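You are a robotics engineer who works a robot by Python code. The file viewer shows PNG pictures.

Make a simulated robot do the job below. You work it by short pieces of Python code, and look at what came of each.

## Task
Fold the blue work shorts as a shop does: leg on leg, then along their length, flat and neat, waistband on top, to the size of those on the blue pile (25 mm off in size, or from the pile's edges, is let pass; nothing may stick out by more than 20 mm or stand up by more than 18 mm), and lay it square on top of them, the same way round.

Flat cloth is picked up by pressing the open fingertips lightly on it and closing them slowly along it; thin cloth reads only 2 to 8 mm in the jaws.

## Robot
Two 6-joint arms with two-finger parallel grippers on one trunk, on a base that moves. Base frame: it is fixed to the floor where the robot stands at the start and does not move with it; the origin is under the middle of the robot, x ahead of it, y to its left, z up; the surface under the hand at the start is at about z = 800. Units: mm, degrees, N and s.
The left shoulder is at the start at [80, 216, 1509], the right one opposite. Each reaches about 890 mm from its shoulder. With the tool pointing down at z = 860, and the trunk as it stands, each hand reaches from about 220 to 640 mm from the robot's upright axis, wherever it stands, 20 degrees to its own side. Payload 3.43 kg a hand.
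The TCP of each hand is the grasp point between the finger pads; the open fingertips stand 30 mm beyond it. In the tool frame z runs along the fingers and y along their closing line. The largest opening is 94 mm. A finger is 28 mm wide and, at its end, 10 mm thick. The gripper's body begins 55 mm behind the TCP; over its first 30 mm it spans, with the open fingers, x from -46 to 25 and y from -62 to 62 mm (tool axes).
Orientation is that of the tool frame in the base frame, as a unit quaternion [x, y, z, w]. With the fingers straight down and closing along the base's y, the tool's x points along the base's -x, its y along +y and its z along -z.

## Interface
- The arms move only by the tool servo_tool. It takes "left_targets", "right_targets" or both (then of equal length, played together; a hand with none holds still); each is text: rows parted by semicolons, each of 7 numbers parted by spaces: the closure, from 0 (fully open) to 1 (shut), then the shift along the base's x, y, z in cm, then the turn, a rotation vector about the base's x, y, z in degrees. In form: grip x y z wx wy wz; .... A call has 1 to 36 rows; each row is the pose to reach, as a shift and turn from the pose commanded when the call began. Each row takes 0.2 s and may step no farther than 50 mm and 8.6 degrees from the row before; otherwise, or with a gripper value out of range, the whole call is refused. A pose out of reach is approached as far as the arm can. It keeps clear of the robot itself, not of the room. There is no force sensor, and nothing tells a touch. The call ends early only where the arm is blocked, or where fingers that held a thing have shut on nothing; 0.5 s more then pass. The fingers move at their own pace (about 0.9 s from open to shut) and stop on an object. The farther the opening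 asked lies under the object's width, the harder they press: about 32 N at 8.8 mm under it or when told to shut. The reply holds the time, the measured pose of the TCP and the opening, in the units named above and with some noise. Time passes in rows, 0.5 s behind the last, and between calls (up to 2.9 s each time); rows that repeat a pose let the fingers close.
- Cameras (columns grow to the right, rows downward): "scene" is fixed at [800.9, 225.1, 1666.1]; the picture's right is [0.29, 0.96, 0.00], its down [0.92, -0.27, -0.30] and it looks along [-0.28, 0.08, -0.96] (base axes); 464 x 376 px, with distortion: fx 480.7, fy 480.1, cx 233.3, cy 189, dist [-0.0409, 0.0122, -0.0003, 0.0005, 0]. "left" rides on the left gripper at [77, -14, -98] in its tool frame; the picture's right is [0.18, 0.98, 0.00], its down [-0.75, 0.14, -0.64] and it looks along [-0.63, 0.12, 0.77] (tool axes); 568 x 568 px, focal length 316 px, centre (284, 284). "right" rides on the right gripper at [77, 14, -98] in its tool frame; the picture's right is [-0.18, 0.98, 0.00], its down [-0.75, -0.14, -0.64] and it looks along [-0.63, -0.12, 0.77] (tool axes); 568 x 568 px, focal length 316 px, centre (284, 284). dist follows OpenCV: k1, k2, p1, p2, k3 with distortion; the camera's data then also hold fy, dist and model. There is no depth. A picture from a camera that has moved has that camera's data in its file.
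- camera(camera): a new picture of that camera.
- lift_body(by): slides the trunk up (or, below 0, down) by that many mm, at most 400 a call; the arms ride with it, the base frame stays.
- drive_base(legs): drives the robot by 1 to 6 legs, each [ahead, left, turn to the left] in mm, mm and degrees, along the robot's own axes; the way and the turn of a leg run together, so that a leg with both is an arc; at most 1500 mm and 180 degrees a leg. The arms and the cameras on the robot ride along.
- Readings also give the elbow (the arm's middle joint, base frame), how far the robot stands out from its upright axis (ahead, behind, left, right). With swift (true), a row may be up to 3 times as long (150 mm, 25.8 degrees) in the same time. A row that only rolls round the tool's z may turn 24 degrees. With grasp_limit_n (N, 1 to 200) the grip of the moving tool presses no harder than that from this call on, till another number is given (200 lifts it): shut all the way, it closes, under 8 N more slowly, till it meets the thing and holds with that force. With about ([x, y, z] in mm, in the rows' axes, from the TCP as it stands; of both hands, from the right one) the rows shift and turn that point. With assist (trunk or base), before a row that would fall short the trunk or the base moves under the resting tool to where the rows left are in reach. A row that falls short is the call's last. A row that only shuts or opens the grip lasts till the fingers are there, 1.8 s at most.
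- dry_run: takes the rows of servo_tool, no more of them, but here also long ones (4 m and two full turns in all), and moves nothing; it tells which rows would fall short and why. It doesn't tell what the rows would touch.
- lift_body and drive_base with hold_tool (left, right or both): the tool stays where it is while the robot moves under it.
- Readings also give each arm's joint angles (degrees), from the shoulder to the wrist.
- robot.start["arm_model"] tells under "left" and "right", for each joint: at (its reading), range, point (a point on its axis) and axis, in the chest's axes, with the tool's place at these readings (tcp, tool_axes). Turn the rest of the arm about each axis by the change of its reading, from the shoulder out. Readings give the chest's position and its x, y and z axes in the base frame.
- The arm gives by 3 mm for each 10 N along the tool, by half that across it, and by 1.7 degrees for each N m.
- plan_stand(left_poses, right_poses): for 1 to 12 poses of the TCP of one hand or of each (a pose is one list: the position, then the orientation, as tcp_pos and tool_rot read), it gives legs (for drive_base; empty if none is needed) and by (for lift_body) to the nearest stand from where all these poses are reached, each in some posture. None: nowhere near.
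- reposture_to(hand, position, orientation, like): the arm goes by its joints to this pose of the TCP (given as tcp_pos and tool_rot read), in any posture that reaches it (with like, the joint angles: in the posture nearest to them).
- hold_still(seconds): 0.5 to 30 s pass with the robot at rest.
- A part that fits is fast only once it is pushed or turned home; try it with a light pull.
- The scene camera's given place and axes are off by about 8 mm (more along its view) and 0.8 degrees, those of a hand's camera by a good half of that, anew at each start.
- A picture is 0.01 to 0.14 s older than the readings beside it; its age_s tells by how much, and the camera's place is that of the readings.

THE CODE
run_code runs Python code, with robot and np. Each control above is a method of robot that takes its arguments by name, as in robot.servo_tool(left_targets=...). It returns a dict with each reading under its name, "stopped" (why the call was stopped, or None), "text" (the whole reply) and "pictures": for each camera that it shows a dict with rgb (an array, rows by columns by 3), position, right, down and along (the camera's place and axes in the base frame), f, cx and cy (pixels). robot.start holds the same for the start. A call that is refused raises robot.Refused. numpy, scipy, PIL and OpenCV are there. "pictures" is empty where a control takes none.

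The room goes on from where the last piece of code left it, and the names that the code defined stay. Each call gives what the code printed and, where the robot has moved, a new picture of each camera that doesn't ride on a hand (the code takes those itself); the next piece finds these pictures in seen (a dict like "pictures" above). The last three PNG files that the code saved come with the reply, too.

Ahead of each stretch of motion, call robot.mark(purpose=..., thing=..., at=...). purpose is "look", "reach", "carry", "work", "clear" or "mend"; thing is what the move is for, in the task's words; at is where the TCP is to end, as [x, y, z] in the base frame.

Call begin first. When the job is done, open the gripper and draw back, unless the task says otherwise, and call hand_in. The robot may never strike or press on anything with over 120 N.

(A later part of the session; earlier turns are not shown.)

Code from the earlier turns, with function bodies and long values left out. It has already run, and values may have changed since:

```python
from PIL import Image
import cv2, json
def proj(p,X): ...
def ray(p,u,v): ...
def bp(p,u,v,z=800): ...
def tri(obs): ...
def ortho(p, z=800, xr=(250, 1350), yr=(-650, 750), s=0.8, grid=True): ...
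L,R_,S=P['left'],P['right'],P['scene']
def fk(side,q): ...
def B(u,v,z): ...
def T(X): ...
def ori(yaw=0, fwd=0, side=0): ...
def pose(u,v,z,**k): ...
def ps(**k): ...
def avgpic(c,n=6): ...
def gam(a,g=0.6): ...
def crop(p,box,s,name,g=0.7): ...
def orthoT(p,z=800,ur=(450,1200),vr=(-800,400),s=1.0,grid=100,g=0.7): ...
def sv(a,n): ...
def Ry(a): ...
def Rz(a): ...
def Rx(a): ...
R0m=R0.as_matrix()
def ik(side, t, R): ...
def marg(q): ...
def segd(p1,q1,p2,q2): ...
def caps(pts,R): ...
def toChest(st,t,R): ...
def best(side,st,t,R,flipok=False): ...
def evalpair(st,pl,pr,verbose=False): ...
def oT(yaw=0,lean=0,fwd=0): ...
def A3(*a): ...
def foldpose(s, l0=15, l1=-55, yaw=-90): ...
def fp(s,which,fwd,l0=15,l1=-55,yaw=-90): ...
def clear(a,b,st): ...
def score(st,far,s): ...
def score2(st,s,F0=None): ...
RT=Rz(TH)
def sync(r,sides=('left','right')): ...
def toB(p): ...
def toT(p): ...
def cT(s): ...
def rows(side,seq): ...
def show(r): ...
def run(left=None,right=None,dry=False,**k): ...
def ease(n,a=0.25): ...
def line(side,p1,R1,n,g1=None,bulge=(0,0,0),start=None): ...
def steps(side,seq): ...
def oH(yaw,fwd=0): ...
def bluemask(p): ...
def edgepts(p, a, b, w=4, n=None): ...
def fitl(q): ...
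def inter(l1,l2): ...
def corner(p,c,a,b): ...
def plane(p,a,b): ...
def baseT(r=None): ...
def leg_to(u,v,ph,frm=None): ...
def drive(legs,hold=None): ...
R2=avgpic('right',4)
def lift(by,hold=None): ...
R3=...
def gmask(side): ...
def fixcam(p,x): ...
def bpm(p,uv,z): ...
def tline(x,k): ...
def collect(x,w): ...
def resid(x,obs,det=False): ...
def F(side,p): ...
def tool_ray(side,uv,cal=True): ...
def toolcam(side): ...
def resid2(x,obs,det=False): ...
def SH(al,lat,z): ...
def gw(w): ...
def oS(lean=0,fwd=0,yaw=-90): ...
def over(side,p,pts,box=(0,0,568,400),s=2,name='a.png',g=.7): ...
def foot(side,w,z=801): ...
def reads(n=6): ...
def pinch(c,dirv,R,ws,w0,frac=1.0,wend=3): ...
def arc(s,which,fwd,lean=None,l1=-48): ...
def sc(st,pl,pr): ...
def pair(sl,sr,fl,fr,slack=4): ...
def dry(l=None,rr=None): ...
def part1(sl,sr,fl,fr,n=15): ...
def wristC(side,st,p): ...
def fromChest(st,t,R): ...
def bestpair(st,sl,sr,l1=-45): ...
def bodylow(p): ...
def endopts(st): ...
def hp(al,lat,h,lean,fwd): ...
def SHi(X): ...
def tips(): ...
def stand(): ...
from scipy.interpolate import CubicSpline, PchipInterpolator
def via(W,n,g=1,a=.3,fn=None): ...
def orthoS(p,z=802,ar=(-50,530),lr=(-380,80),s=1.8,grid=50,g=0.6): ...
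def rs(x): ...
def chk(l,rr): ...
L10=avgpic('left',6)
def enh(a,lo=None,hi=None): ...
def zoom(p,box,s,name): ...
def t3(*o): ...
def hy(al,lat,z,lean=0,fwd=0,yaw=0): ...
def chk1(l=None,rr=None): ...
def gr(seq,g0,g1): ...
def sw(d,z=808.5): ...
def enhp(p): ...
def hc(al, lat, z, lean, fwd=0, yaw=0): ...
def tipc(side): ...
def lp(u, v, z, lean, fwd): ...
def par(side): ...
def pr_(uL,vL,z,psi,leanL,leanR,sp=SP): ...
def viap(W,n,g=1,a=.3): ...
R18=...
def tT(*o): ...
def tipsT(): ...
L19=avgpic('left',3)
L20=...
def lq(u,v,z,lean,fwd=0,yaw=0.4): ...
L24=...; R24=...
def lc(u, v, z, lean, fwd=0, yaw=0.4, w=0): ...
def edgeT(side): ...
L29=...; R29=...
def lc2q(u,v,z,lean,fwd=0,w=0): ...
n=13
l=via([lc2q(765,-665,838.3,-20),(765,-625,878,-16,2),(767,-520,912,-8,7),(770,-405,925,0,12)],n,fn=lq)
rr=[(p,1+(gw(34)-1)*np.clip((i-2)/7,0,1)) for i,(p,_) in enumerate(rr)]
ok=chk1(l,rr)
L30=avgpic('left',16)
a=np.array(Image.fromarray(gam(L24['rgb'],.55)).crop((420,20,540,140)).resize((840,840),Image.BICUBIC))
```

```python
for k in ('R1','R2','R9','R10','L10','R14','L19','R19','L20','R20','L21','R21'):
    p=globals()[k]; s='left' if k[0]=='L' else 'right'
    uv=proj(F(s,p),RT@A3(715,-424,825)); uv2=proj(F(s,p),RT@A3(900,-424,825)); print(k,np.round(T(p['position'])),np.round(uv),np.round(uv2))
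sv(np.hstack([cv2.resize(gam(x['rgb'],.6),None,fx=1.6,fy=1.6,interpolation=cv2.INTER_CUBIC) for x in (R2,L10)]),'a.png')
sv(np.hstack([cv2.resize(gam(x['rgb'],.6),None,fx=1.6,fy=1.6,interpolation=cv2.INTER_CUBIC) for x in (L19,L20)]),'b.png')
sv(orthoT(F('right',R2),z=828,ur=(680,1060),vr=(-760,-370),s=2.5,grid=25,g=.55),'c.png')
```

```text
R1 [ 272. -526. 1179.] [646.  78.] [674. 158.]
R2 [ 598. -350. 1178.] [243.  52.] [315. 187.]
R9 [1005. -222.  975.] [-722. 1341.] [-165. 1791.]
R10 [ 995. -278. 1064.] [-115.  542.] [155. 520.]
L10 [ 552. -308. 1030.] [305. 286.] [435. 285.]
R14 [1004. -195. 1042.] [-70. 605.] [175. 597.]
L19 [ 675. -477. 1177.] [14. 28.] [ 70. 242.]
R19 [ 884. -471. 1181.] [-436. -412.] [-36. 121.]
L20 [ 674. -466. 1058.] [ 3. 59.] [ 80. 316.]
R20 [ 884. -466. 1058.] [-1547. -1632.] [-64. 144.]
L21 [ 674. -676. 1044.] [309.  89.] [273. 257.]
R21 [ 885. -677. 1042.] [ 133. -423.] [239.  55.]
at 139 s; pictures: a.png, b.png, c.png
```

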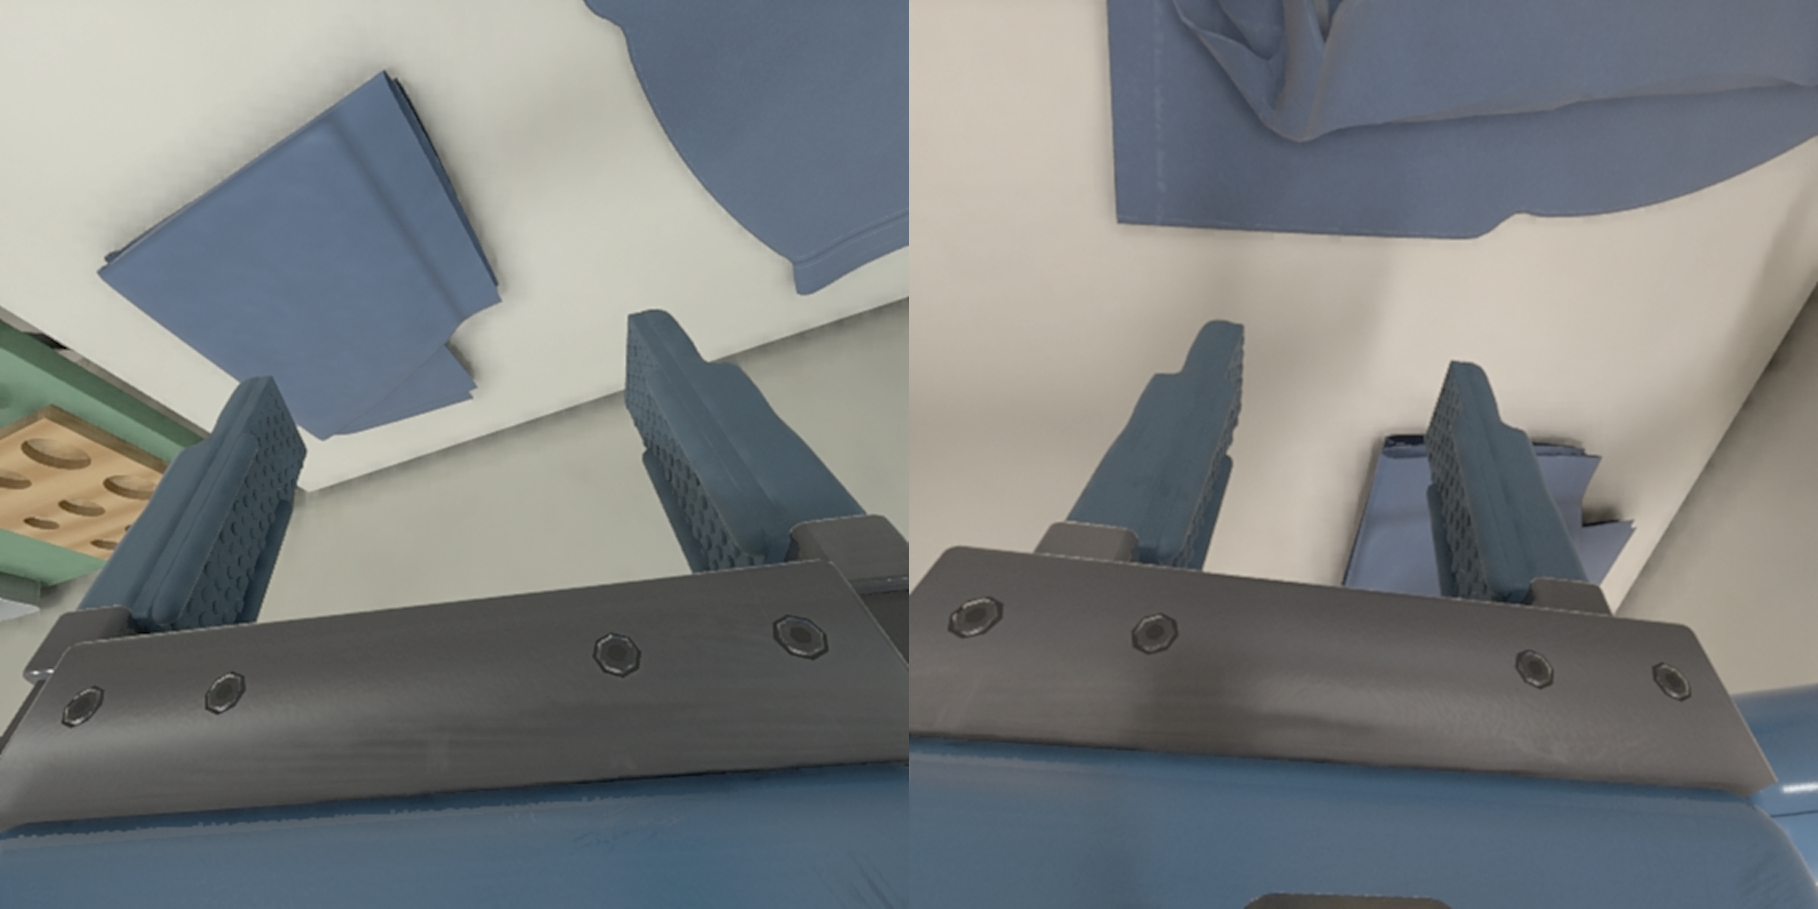

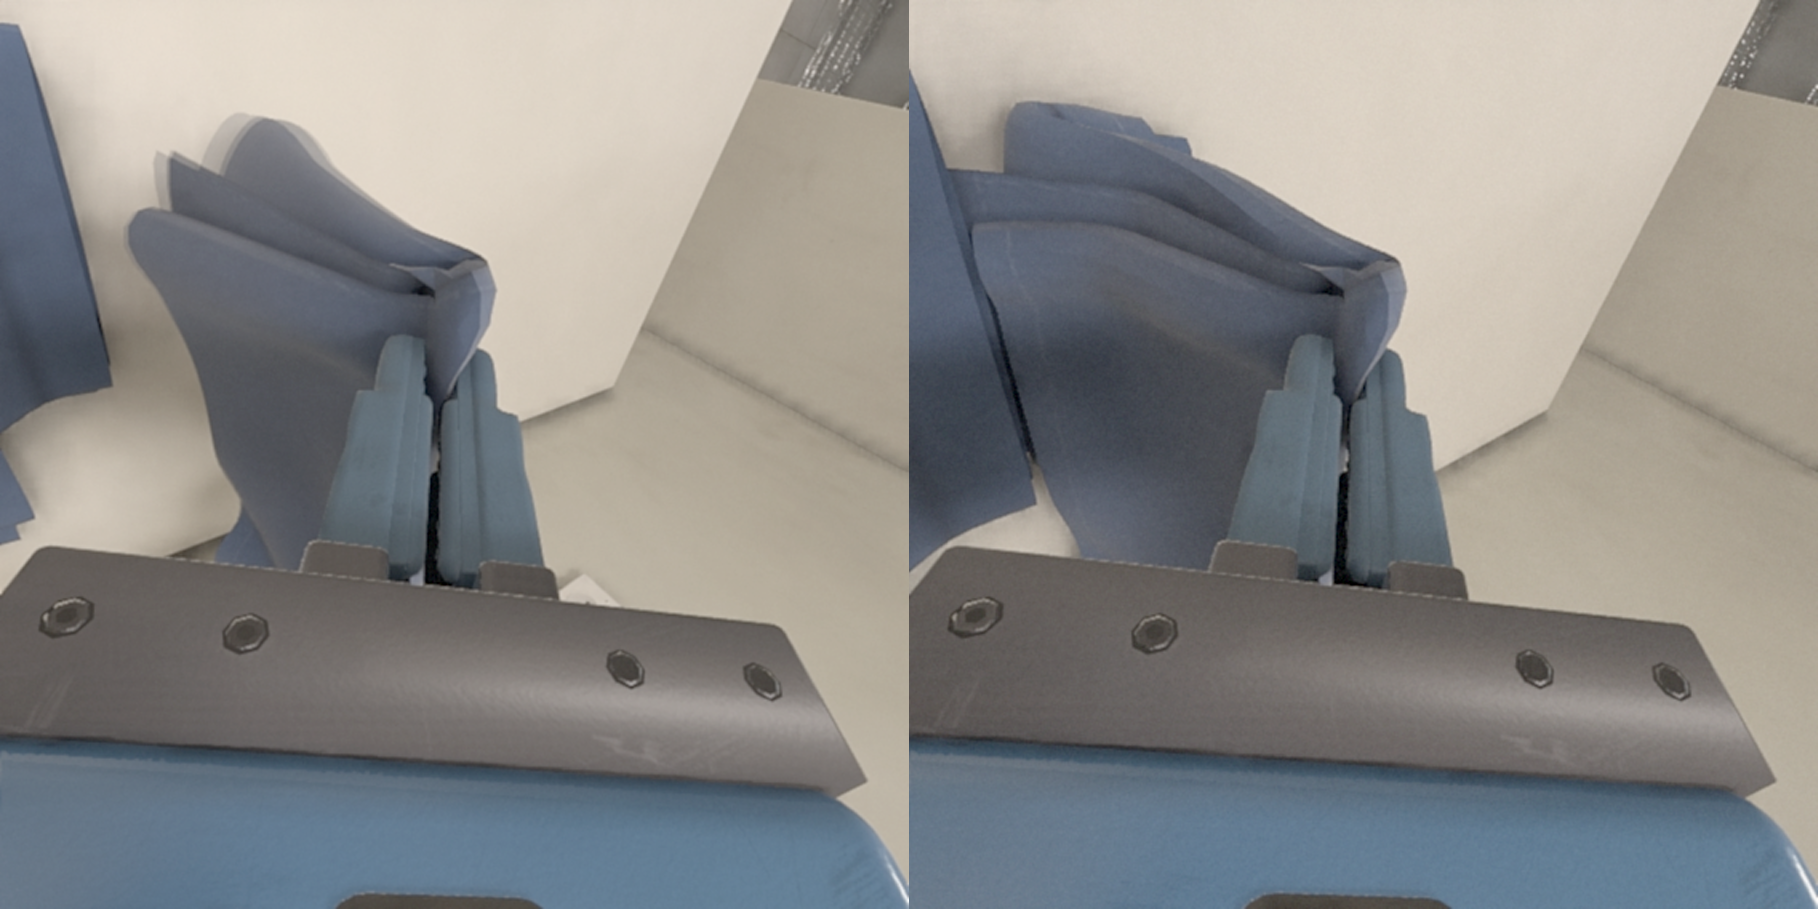

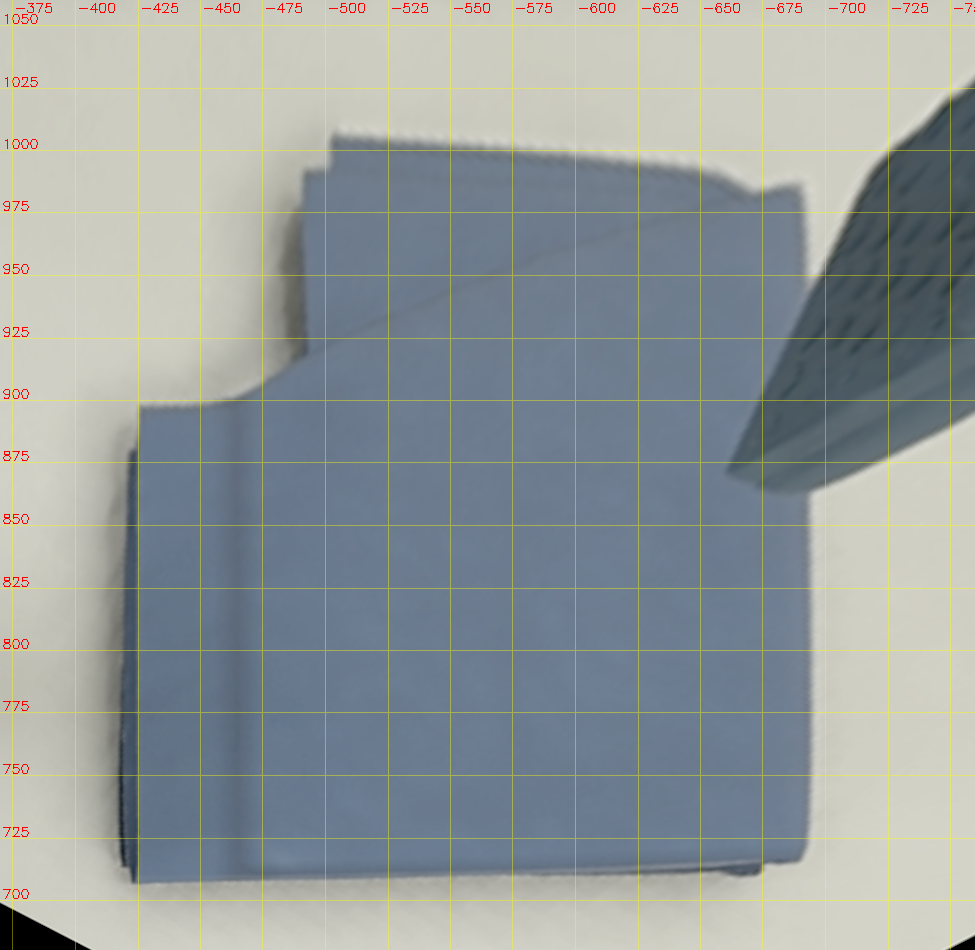

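```python
p0=robot.start['pictures']['scene']
sv(cv2.resize(gam(p0['rgb'],.7),None,fx=2.5,fy=2.5,interpolation=cv2.INTER_CUBIC),'a.png')
sv(np.hstack([cv2.resize(gam(x['rgb'],.6),None,fx=1.6,fy=1.6,interpolation=cv2.INTER_CUBIC) for x in (R3,R18)]),'b.png')
a=np.array(Image.fromarray(gam(L10['rgb'],.5)).crop((270,255,470,355)).resize((1400,700),Image.BICUBIC))
b=np.array(Image.fromarray(gam(L24['rgb'],.5)).crop((150,20,350,120)).resize((1400,700),Image.BICUBIC))
sv(np.vstack([a,b]),'c.png')
```

```text
at 139 s; pictures: a.png, b.png, c.png
```

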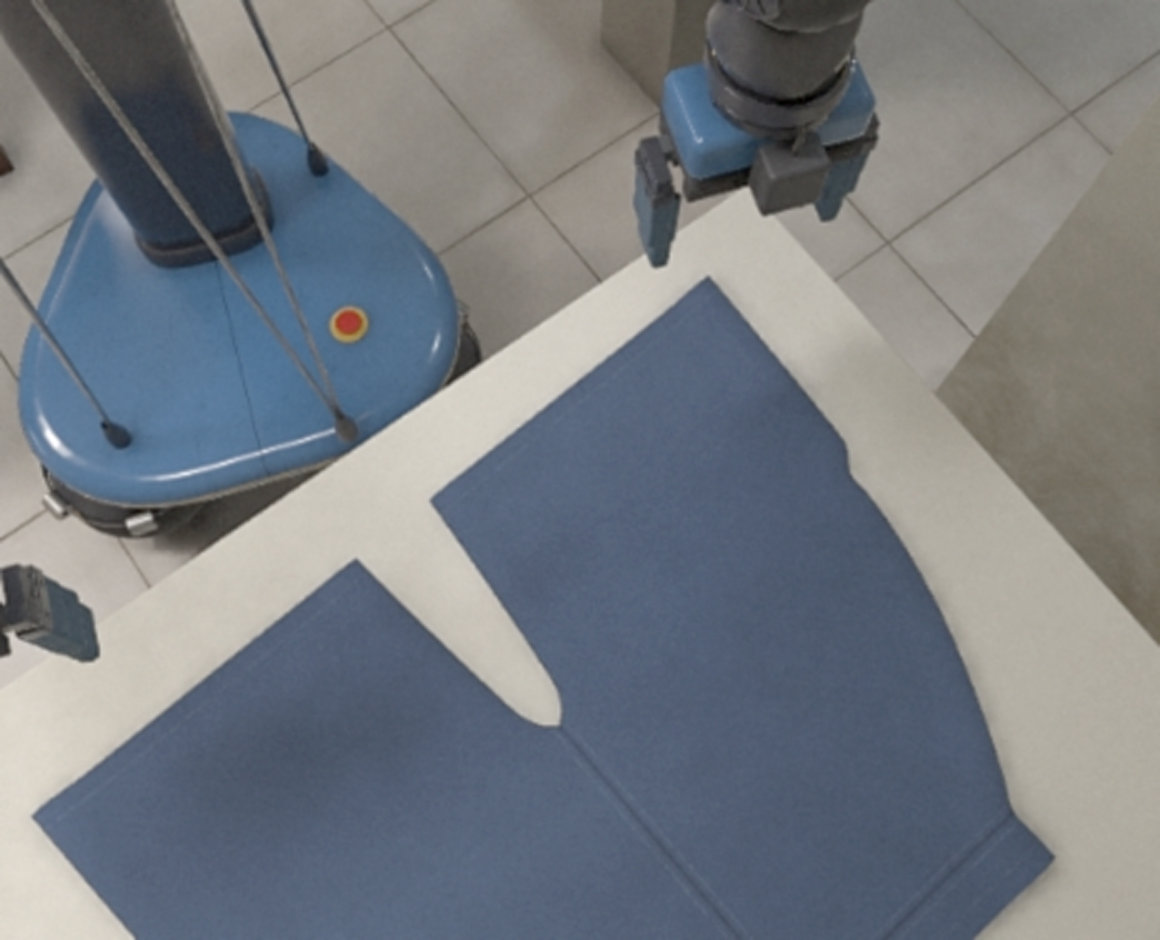

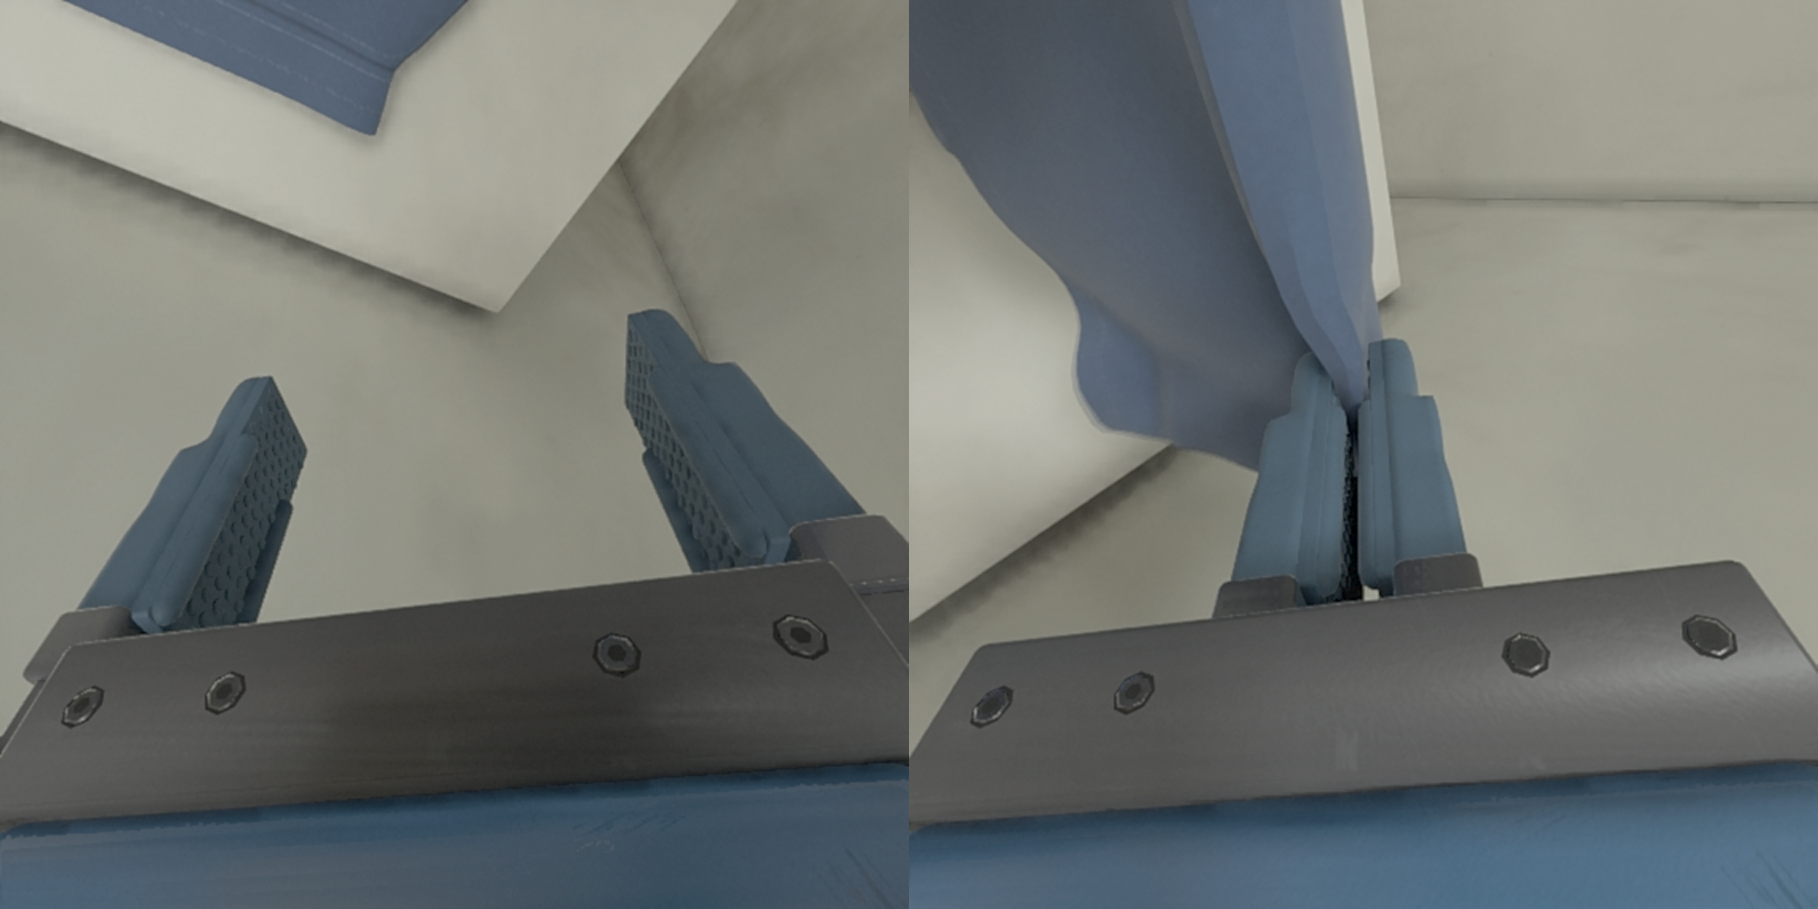

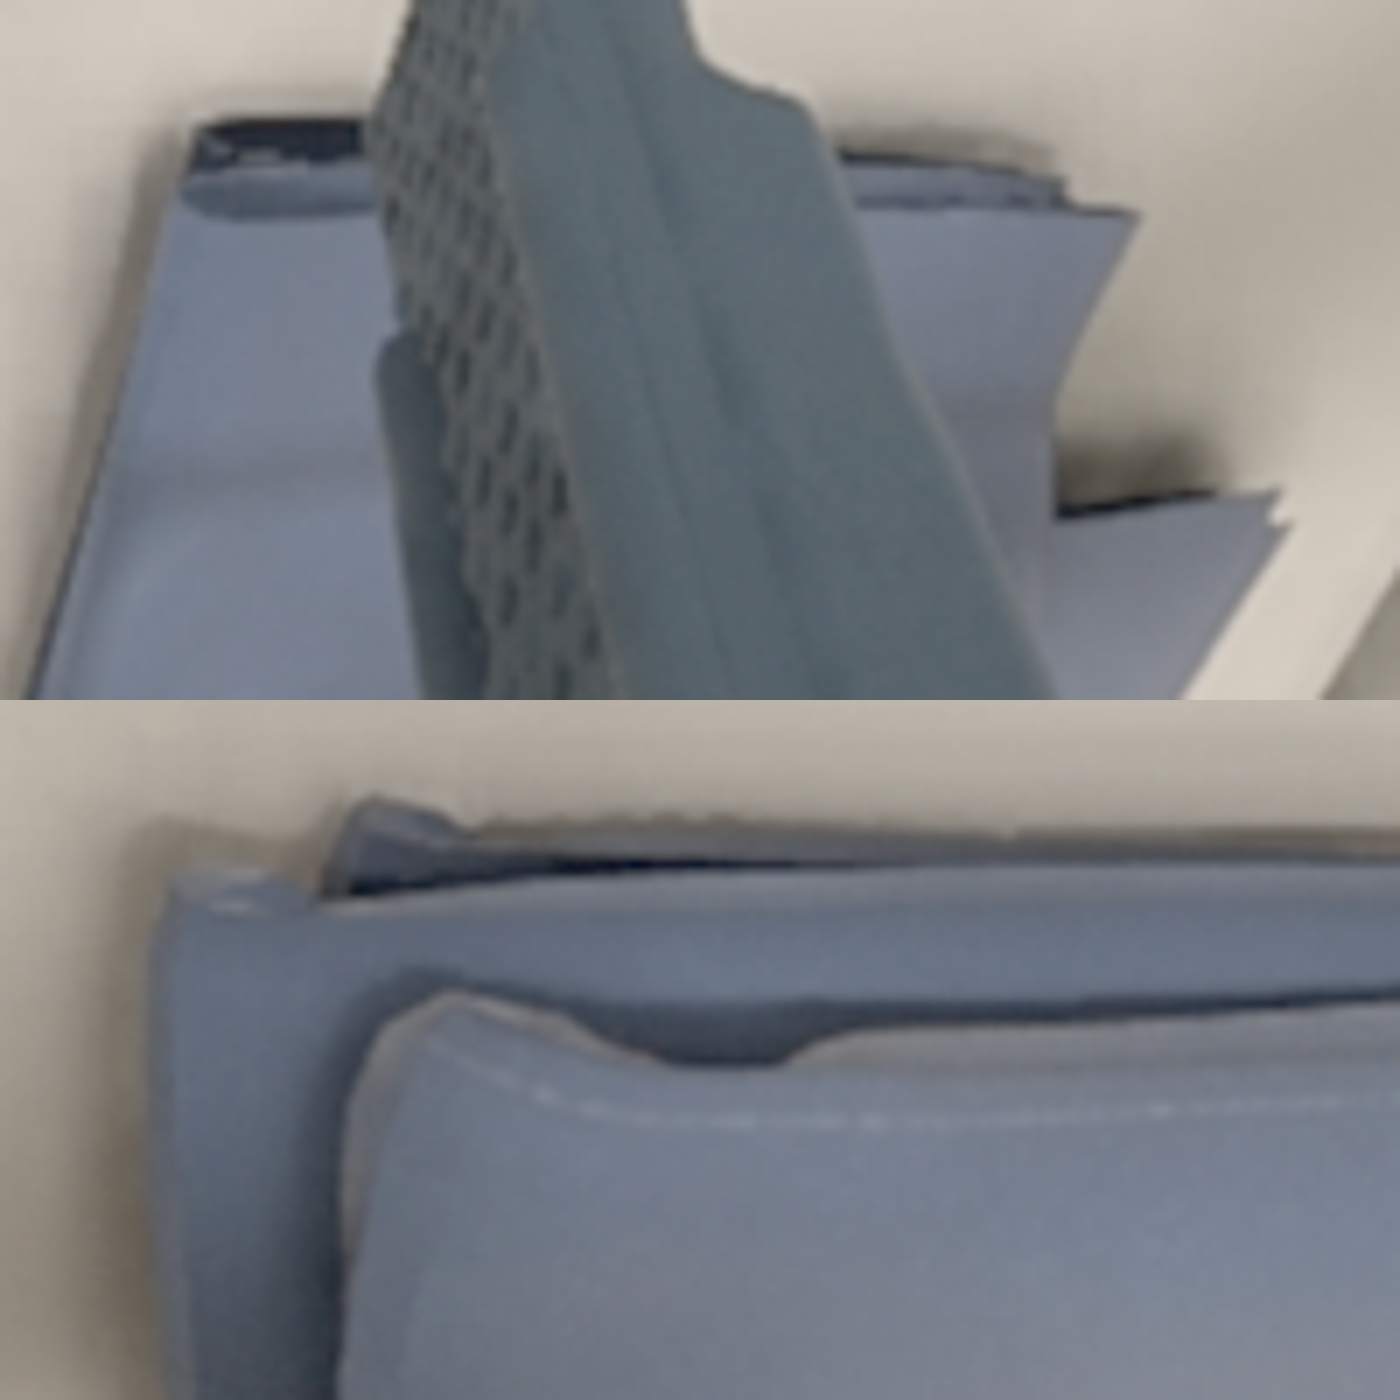

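```python
ims=[]
for k in ('R10','R12','R14','R13'):
    p=globals()[k]; ims.append(cv2.resize(gam(p['rgb'],.6),None,fx=1.4,fy=1.4,interpolation=cv2.INTER_CUBIC))
sv(np.vstack([np.hstack(ims[:2]),np.hstack(ims[2:])]),'a.png')
o=[orthoT(F('right',p),z=802,ur=(820,1120),vr=(-330,330),s=2,grid=50,g=.55) for p in (R2,R_)]
sv(np.vstack(o),'b.png')
```

```text
at 139 s; pictures: a.png, b.png
```

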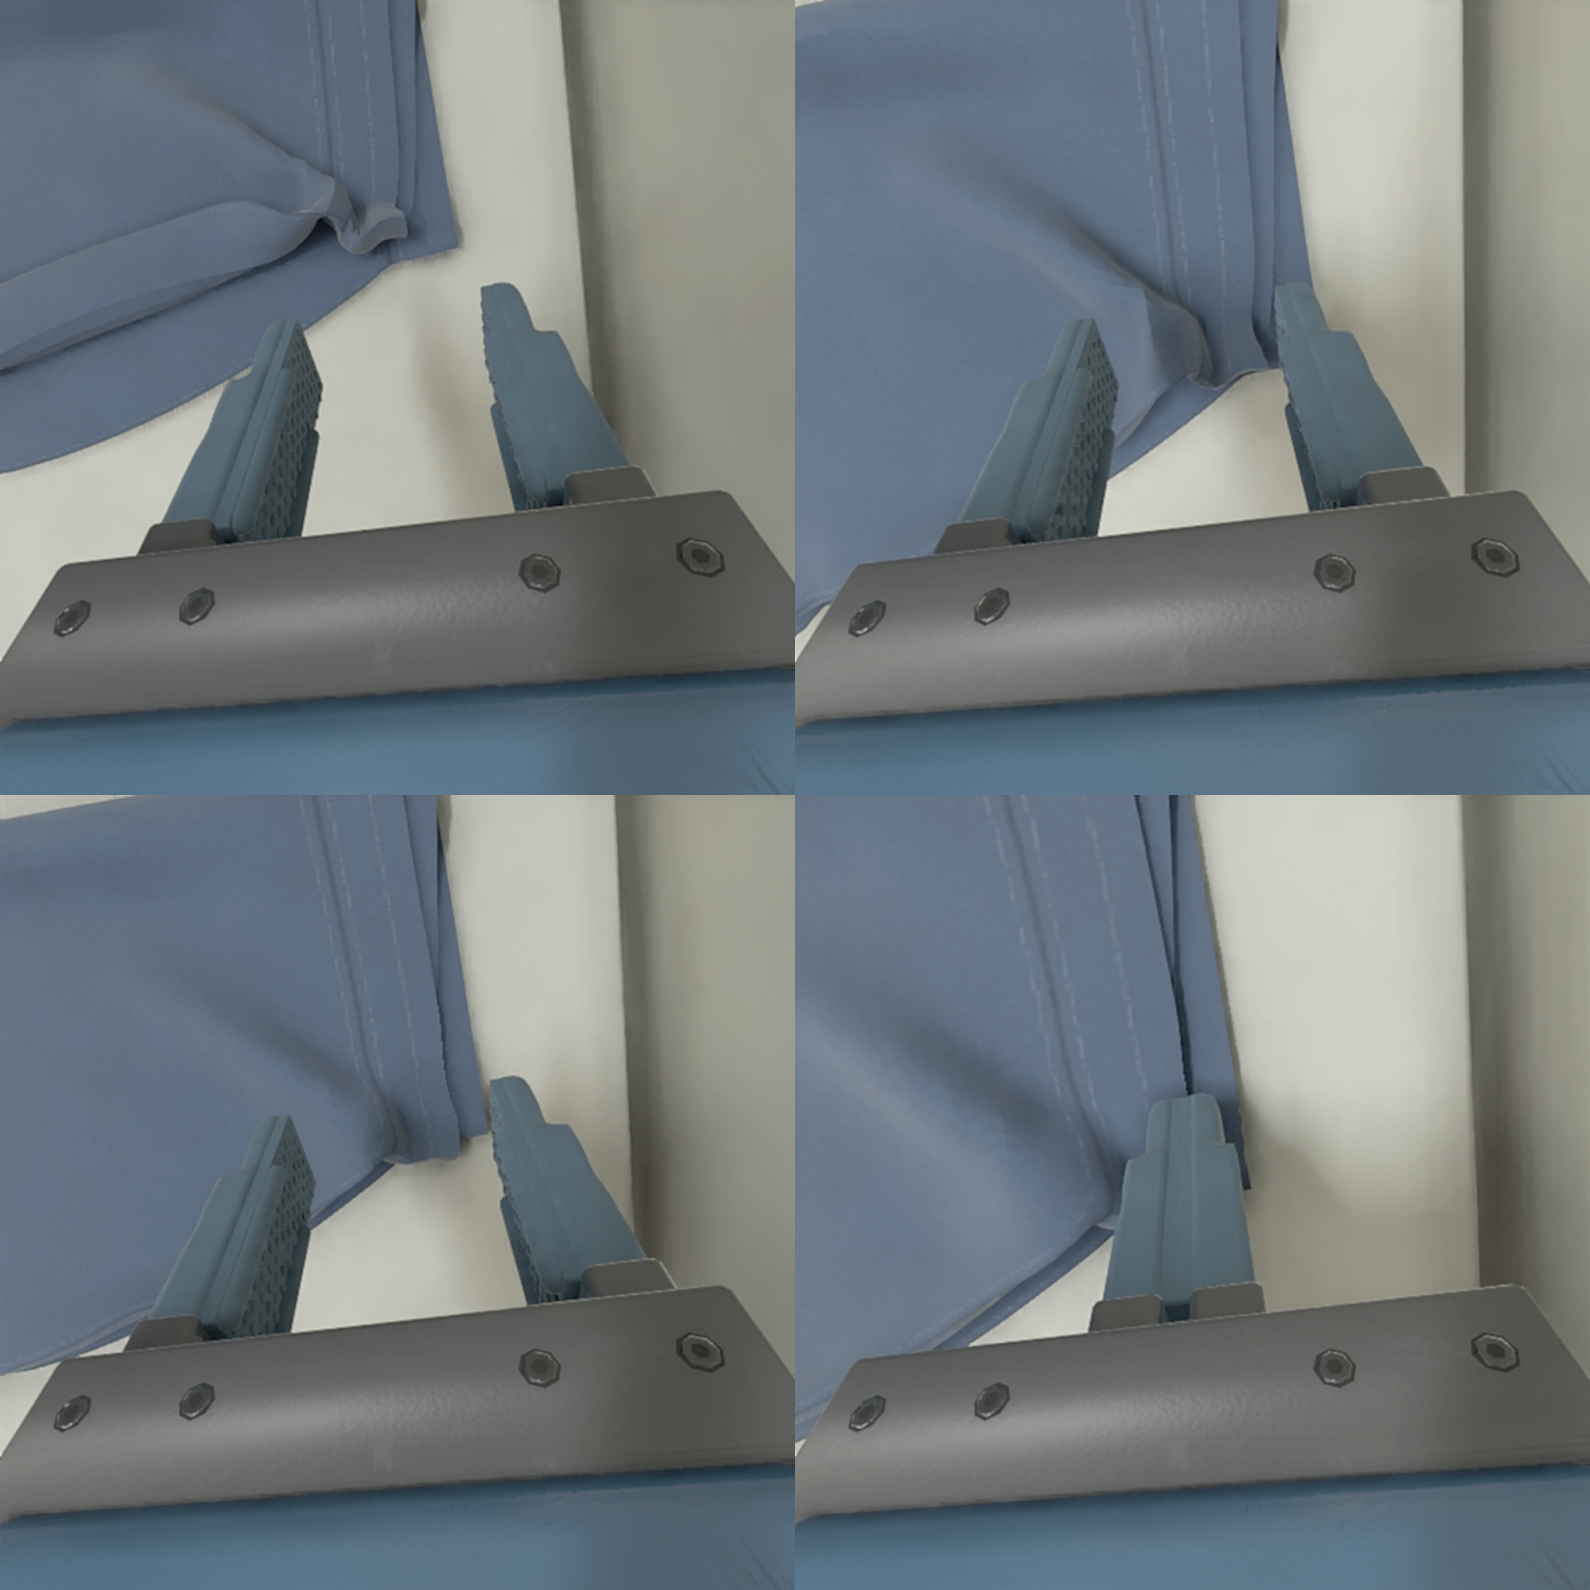

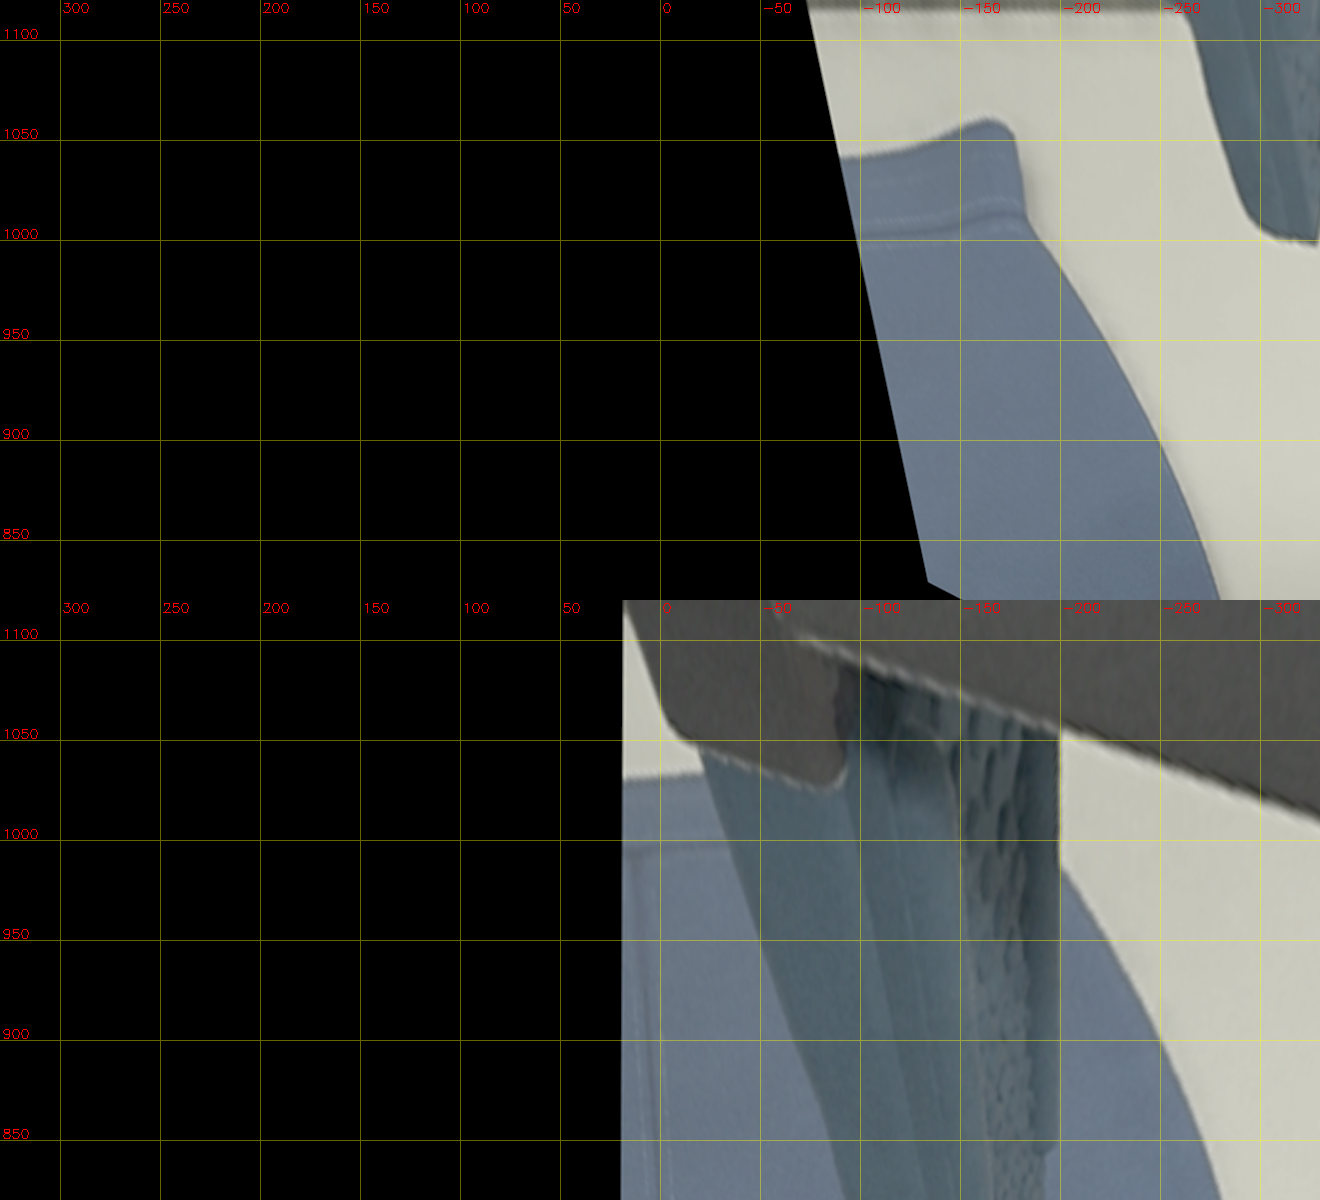

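```python
R30=avgpic('right',12)
a=orthoT(F('right',R30),z=831,ur=(780,1010),vr=(-740,-660),s=5,grid=10,g=.45)
b=orthoT(F('right',R29),z=831,ur=(780,1010),vr=(-740,-660),s=5,grid=10,g=.45)
c=orthoT(F('left',L29),z=831,ur=(700,930),vr=(-740,-660),s=5,grid=10,g=.45)
sv(np.hstack([a,b,c]),'a.png')
crop(R30,(150,60,350,380),4,'b.png',g=.45)
print(T(F('right',R30)['position']),T(F('right',R29)['position']),T(F('left',L29)['position']))
```

```text
[ 793.5 -790.1  956. ] [ 865.5 -730.8  944.9] [ 689.7 -705.   954.9]
at 139 s; pictures: a.png, b.png
```

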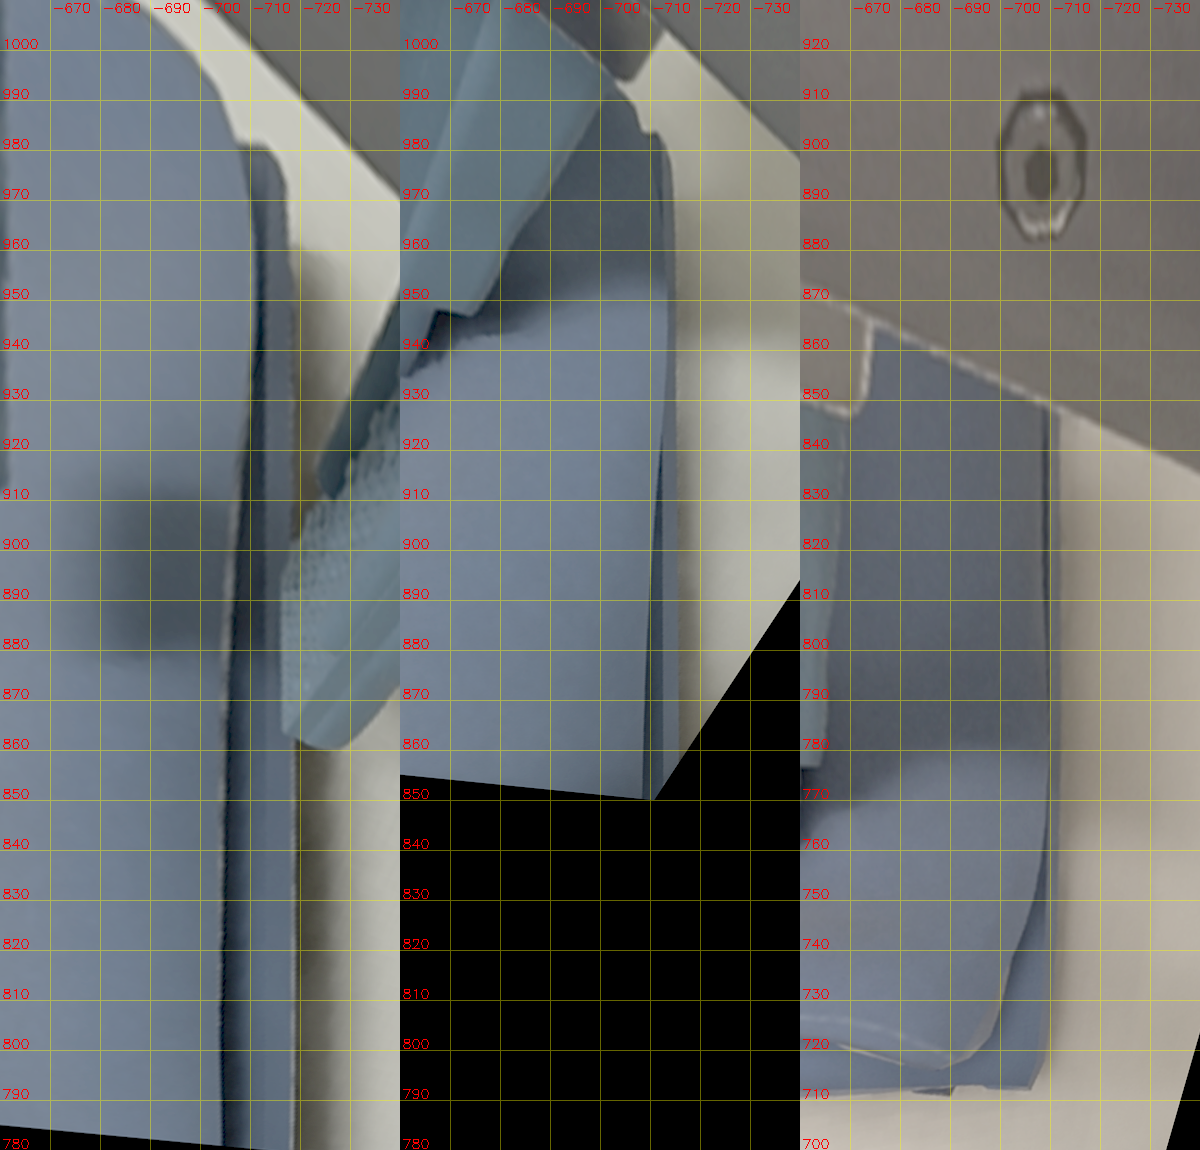

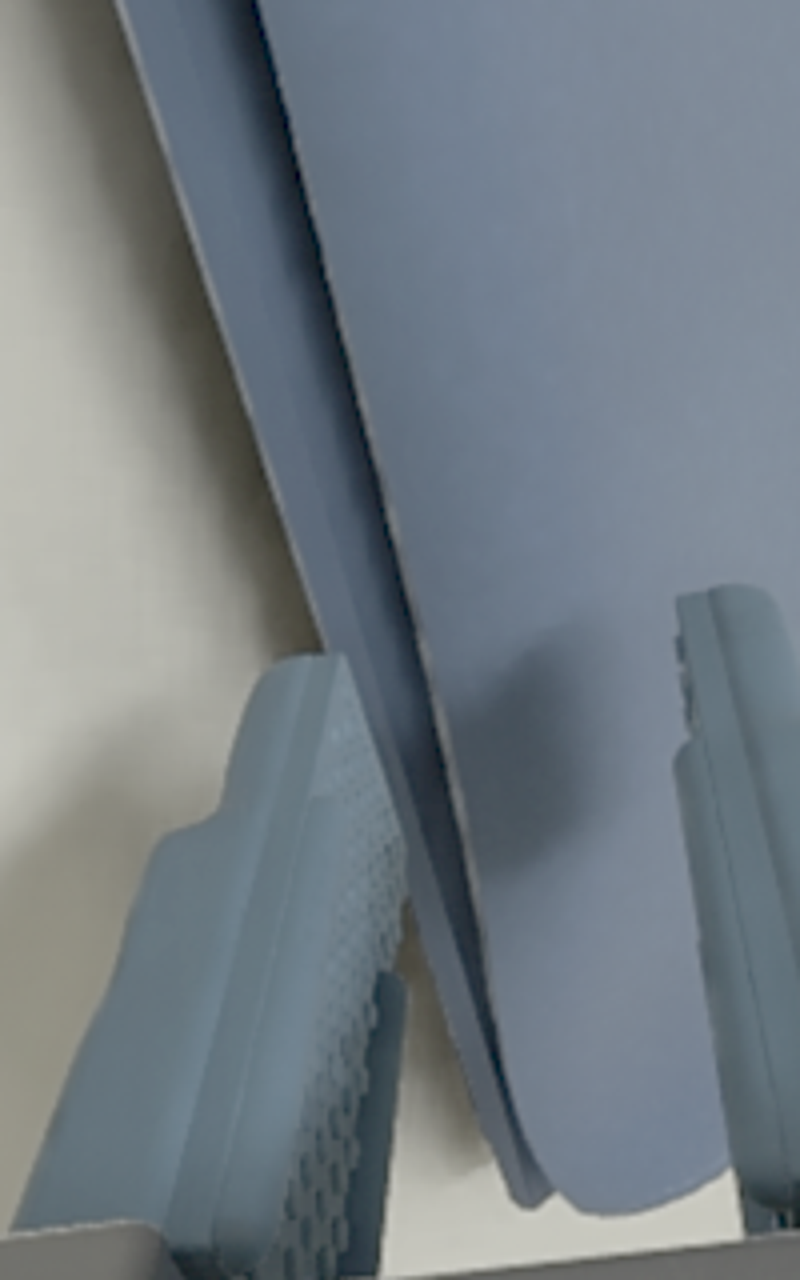

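```python
def le(u,v,z,lean,w,fwd=0,yaw=0.4):
    # pose by the inner tip edge of the right-hand (lower) finger
    R=Rz(np.radians(yaw))@Rx(-np.radians(lean))@Ry(-np.radians(fwd))@R0m; return (A3(u,v,z)-30*R[:,2]+(w/2)*R[:,1],R)
def seqw(W,n,a=.3):
    W=np.array(W,float); cs=CubicSpline(np.linspace(0,1,len(W)),W,bc_type='natural') if len(W)>2 else (lambda e: W[0]+(W[1]-W[0])*e)
    return [(le(*cs(e)),float(np.clip(gw(cs(e)[4]),0,1))) for e in ease(n,a)]
print(le(865,-724.9,849.1,-45,34)[0],cT('right')[0])
rr=seqw([(865,-724.9,849.1,-45,34),(855,-726,831,-45,44),(849,-720,822.5,-45,46)],5)+seqw([(849,-720,822.5,-45,46),(849,-695.5,822.5,-45,46)],7)
if chk1(None,rr):
    robot.mark(purpose="mend",thing="upper piece of the blue pile, pushed back square",at=[float(x) for x in toB(rr[-1][0])[0]])
    run(None,rr)
    L31=avgpic('left',8); R31=avgpic('right',8)
    sv(np.hstack([cv2.resize(gam(L31['rgb'],.6),None,fx=1.6,fy=1.6,interpolation=cv2.INTER_CUBIC),cv2.resize(gam(R31['rgb'],.6),None,fx=1.6,fy=1.6,interpolation=cv2.INTER_CUBIC)]),'a.png')
    sv(np.hstack([orthoT(F('left',p),z=840,ur=(680,1040),vr=(-600,-370),s=3,grid=25,g=.55) for p in (L30,L31)]),'b.png')
    print(T(F('right',R31)['position']))
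```

```text
[ 865.1 -734.1  882.3] [ 865.  -734.1  882.3]
R [9.7 0. ] low 855
min margins [14 24 72] [0 0 2]
every row is in reach
left T [ 763.6 -405.7  953.9] err [-0.1 -0.6 -0.4] rot err 0.2 w 0.0 q [ -12.   47.    0.   65.    7. -101.  -31.]
right T [ 849.6 -702.   859.3] err [ 0.6 -1.5 -0.7] rot err 0.1 w 45.4 q [ 16.   4.   0. 105.  38. -85.  35.]
t 141.5 base T [ 312.7 -940.3] ph 45.4 H 1292.5
right joints allow a turn about the tool's z of: [130.0, -200.0]
[ 777.1 -758.   934. ]
at 142 s; pictures: scene, a.png, b.png
```

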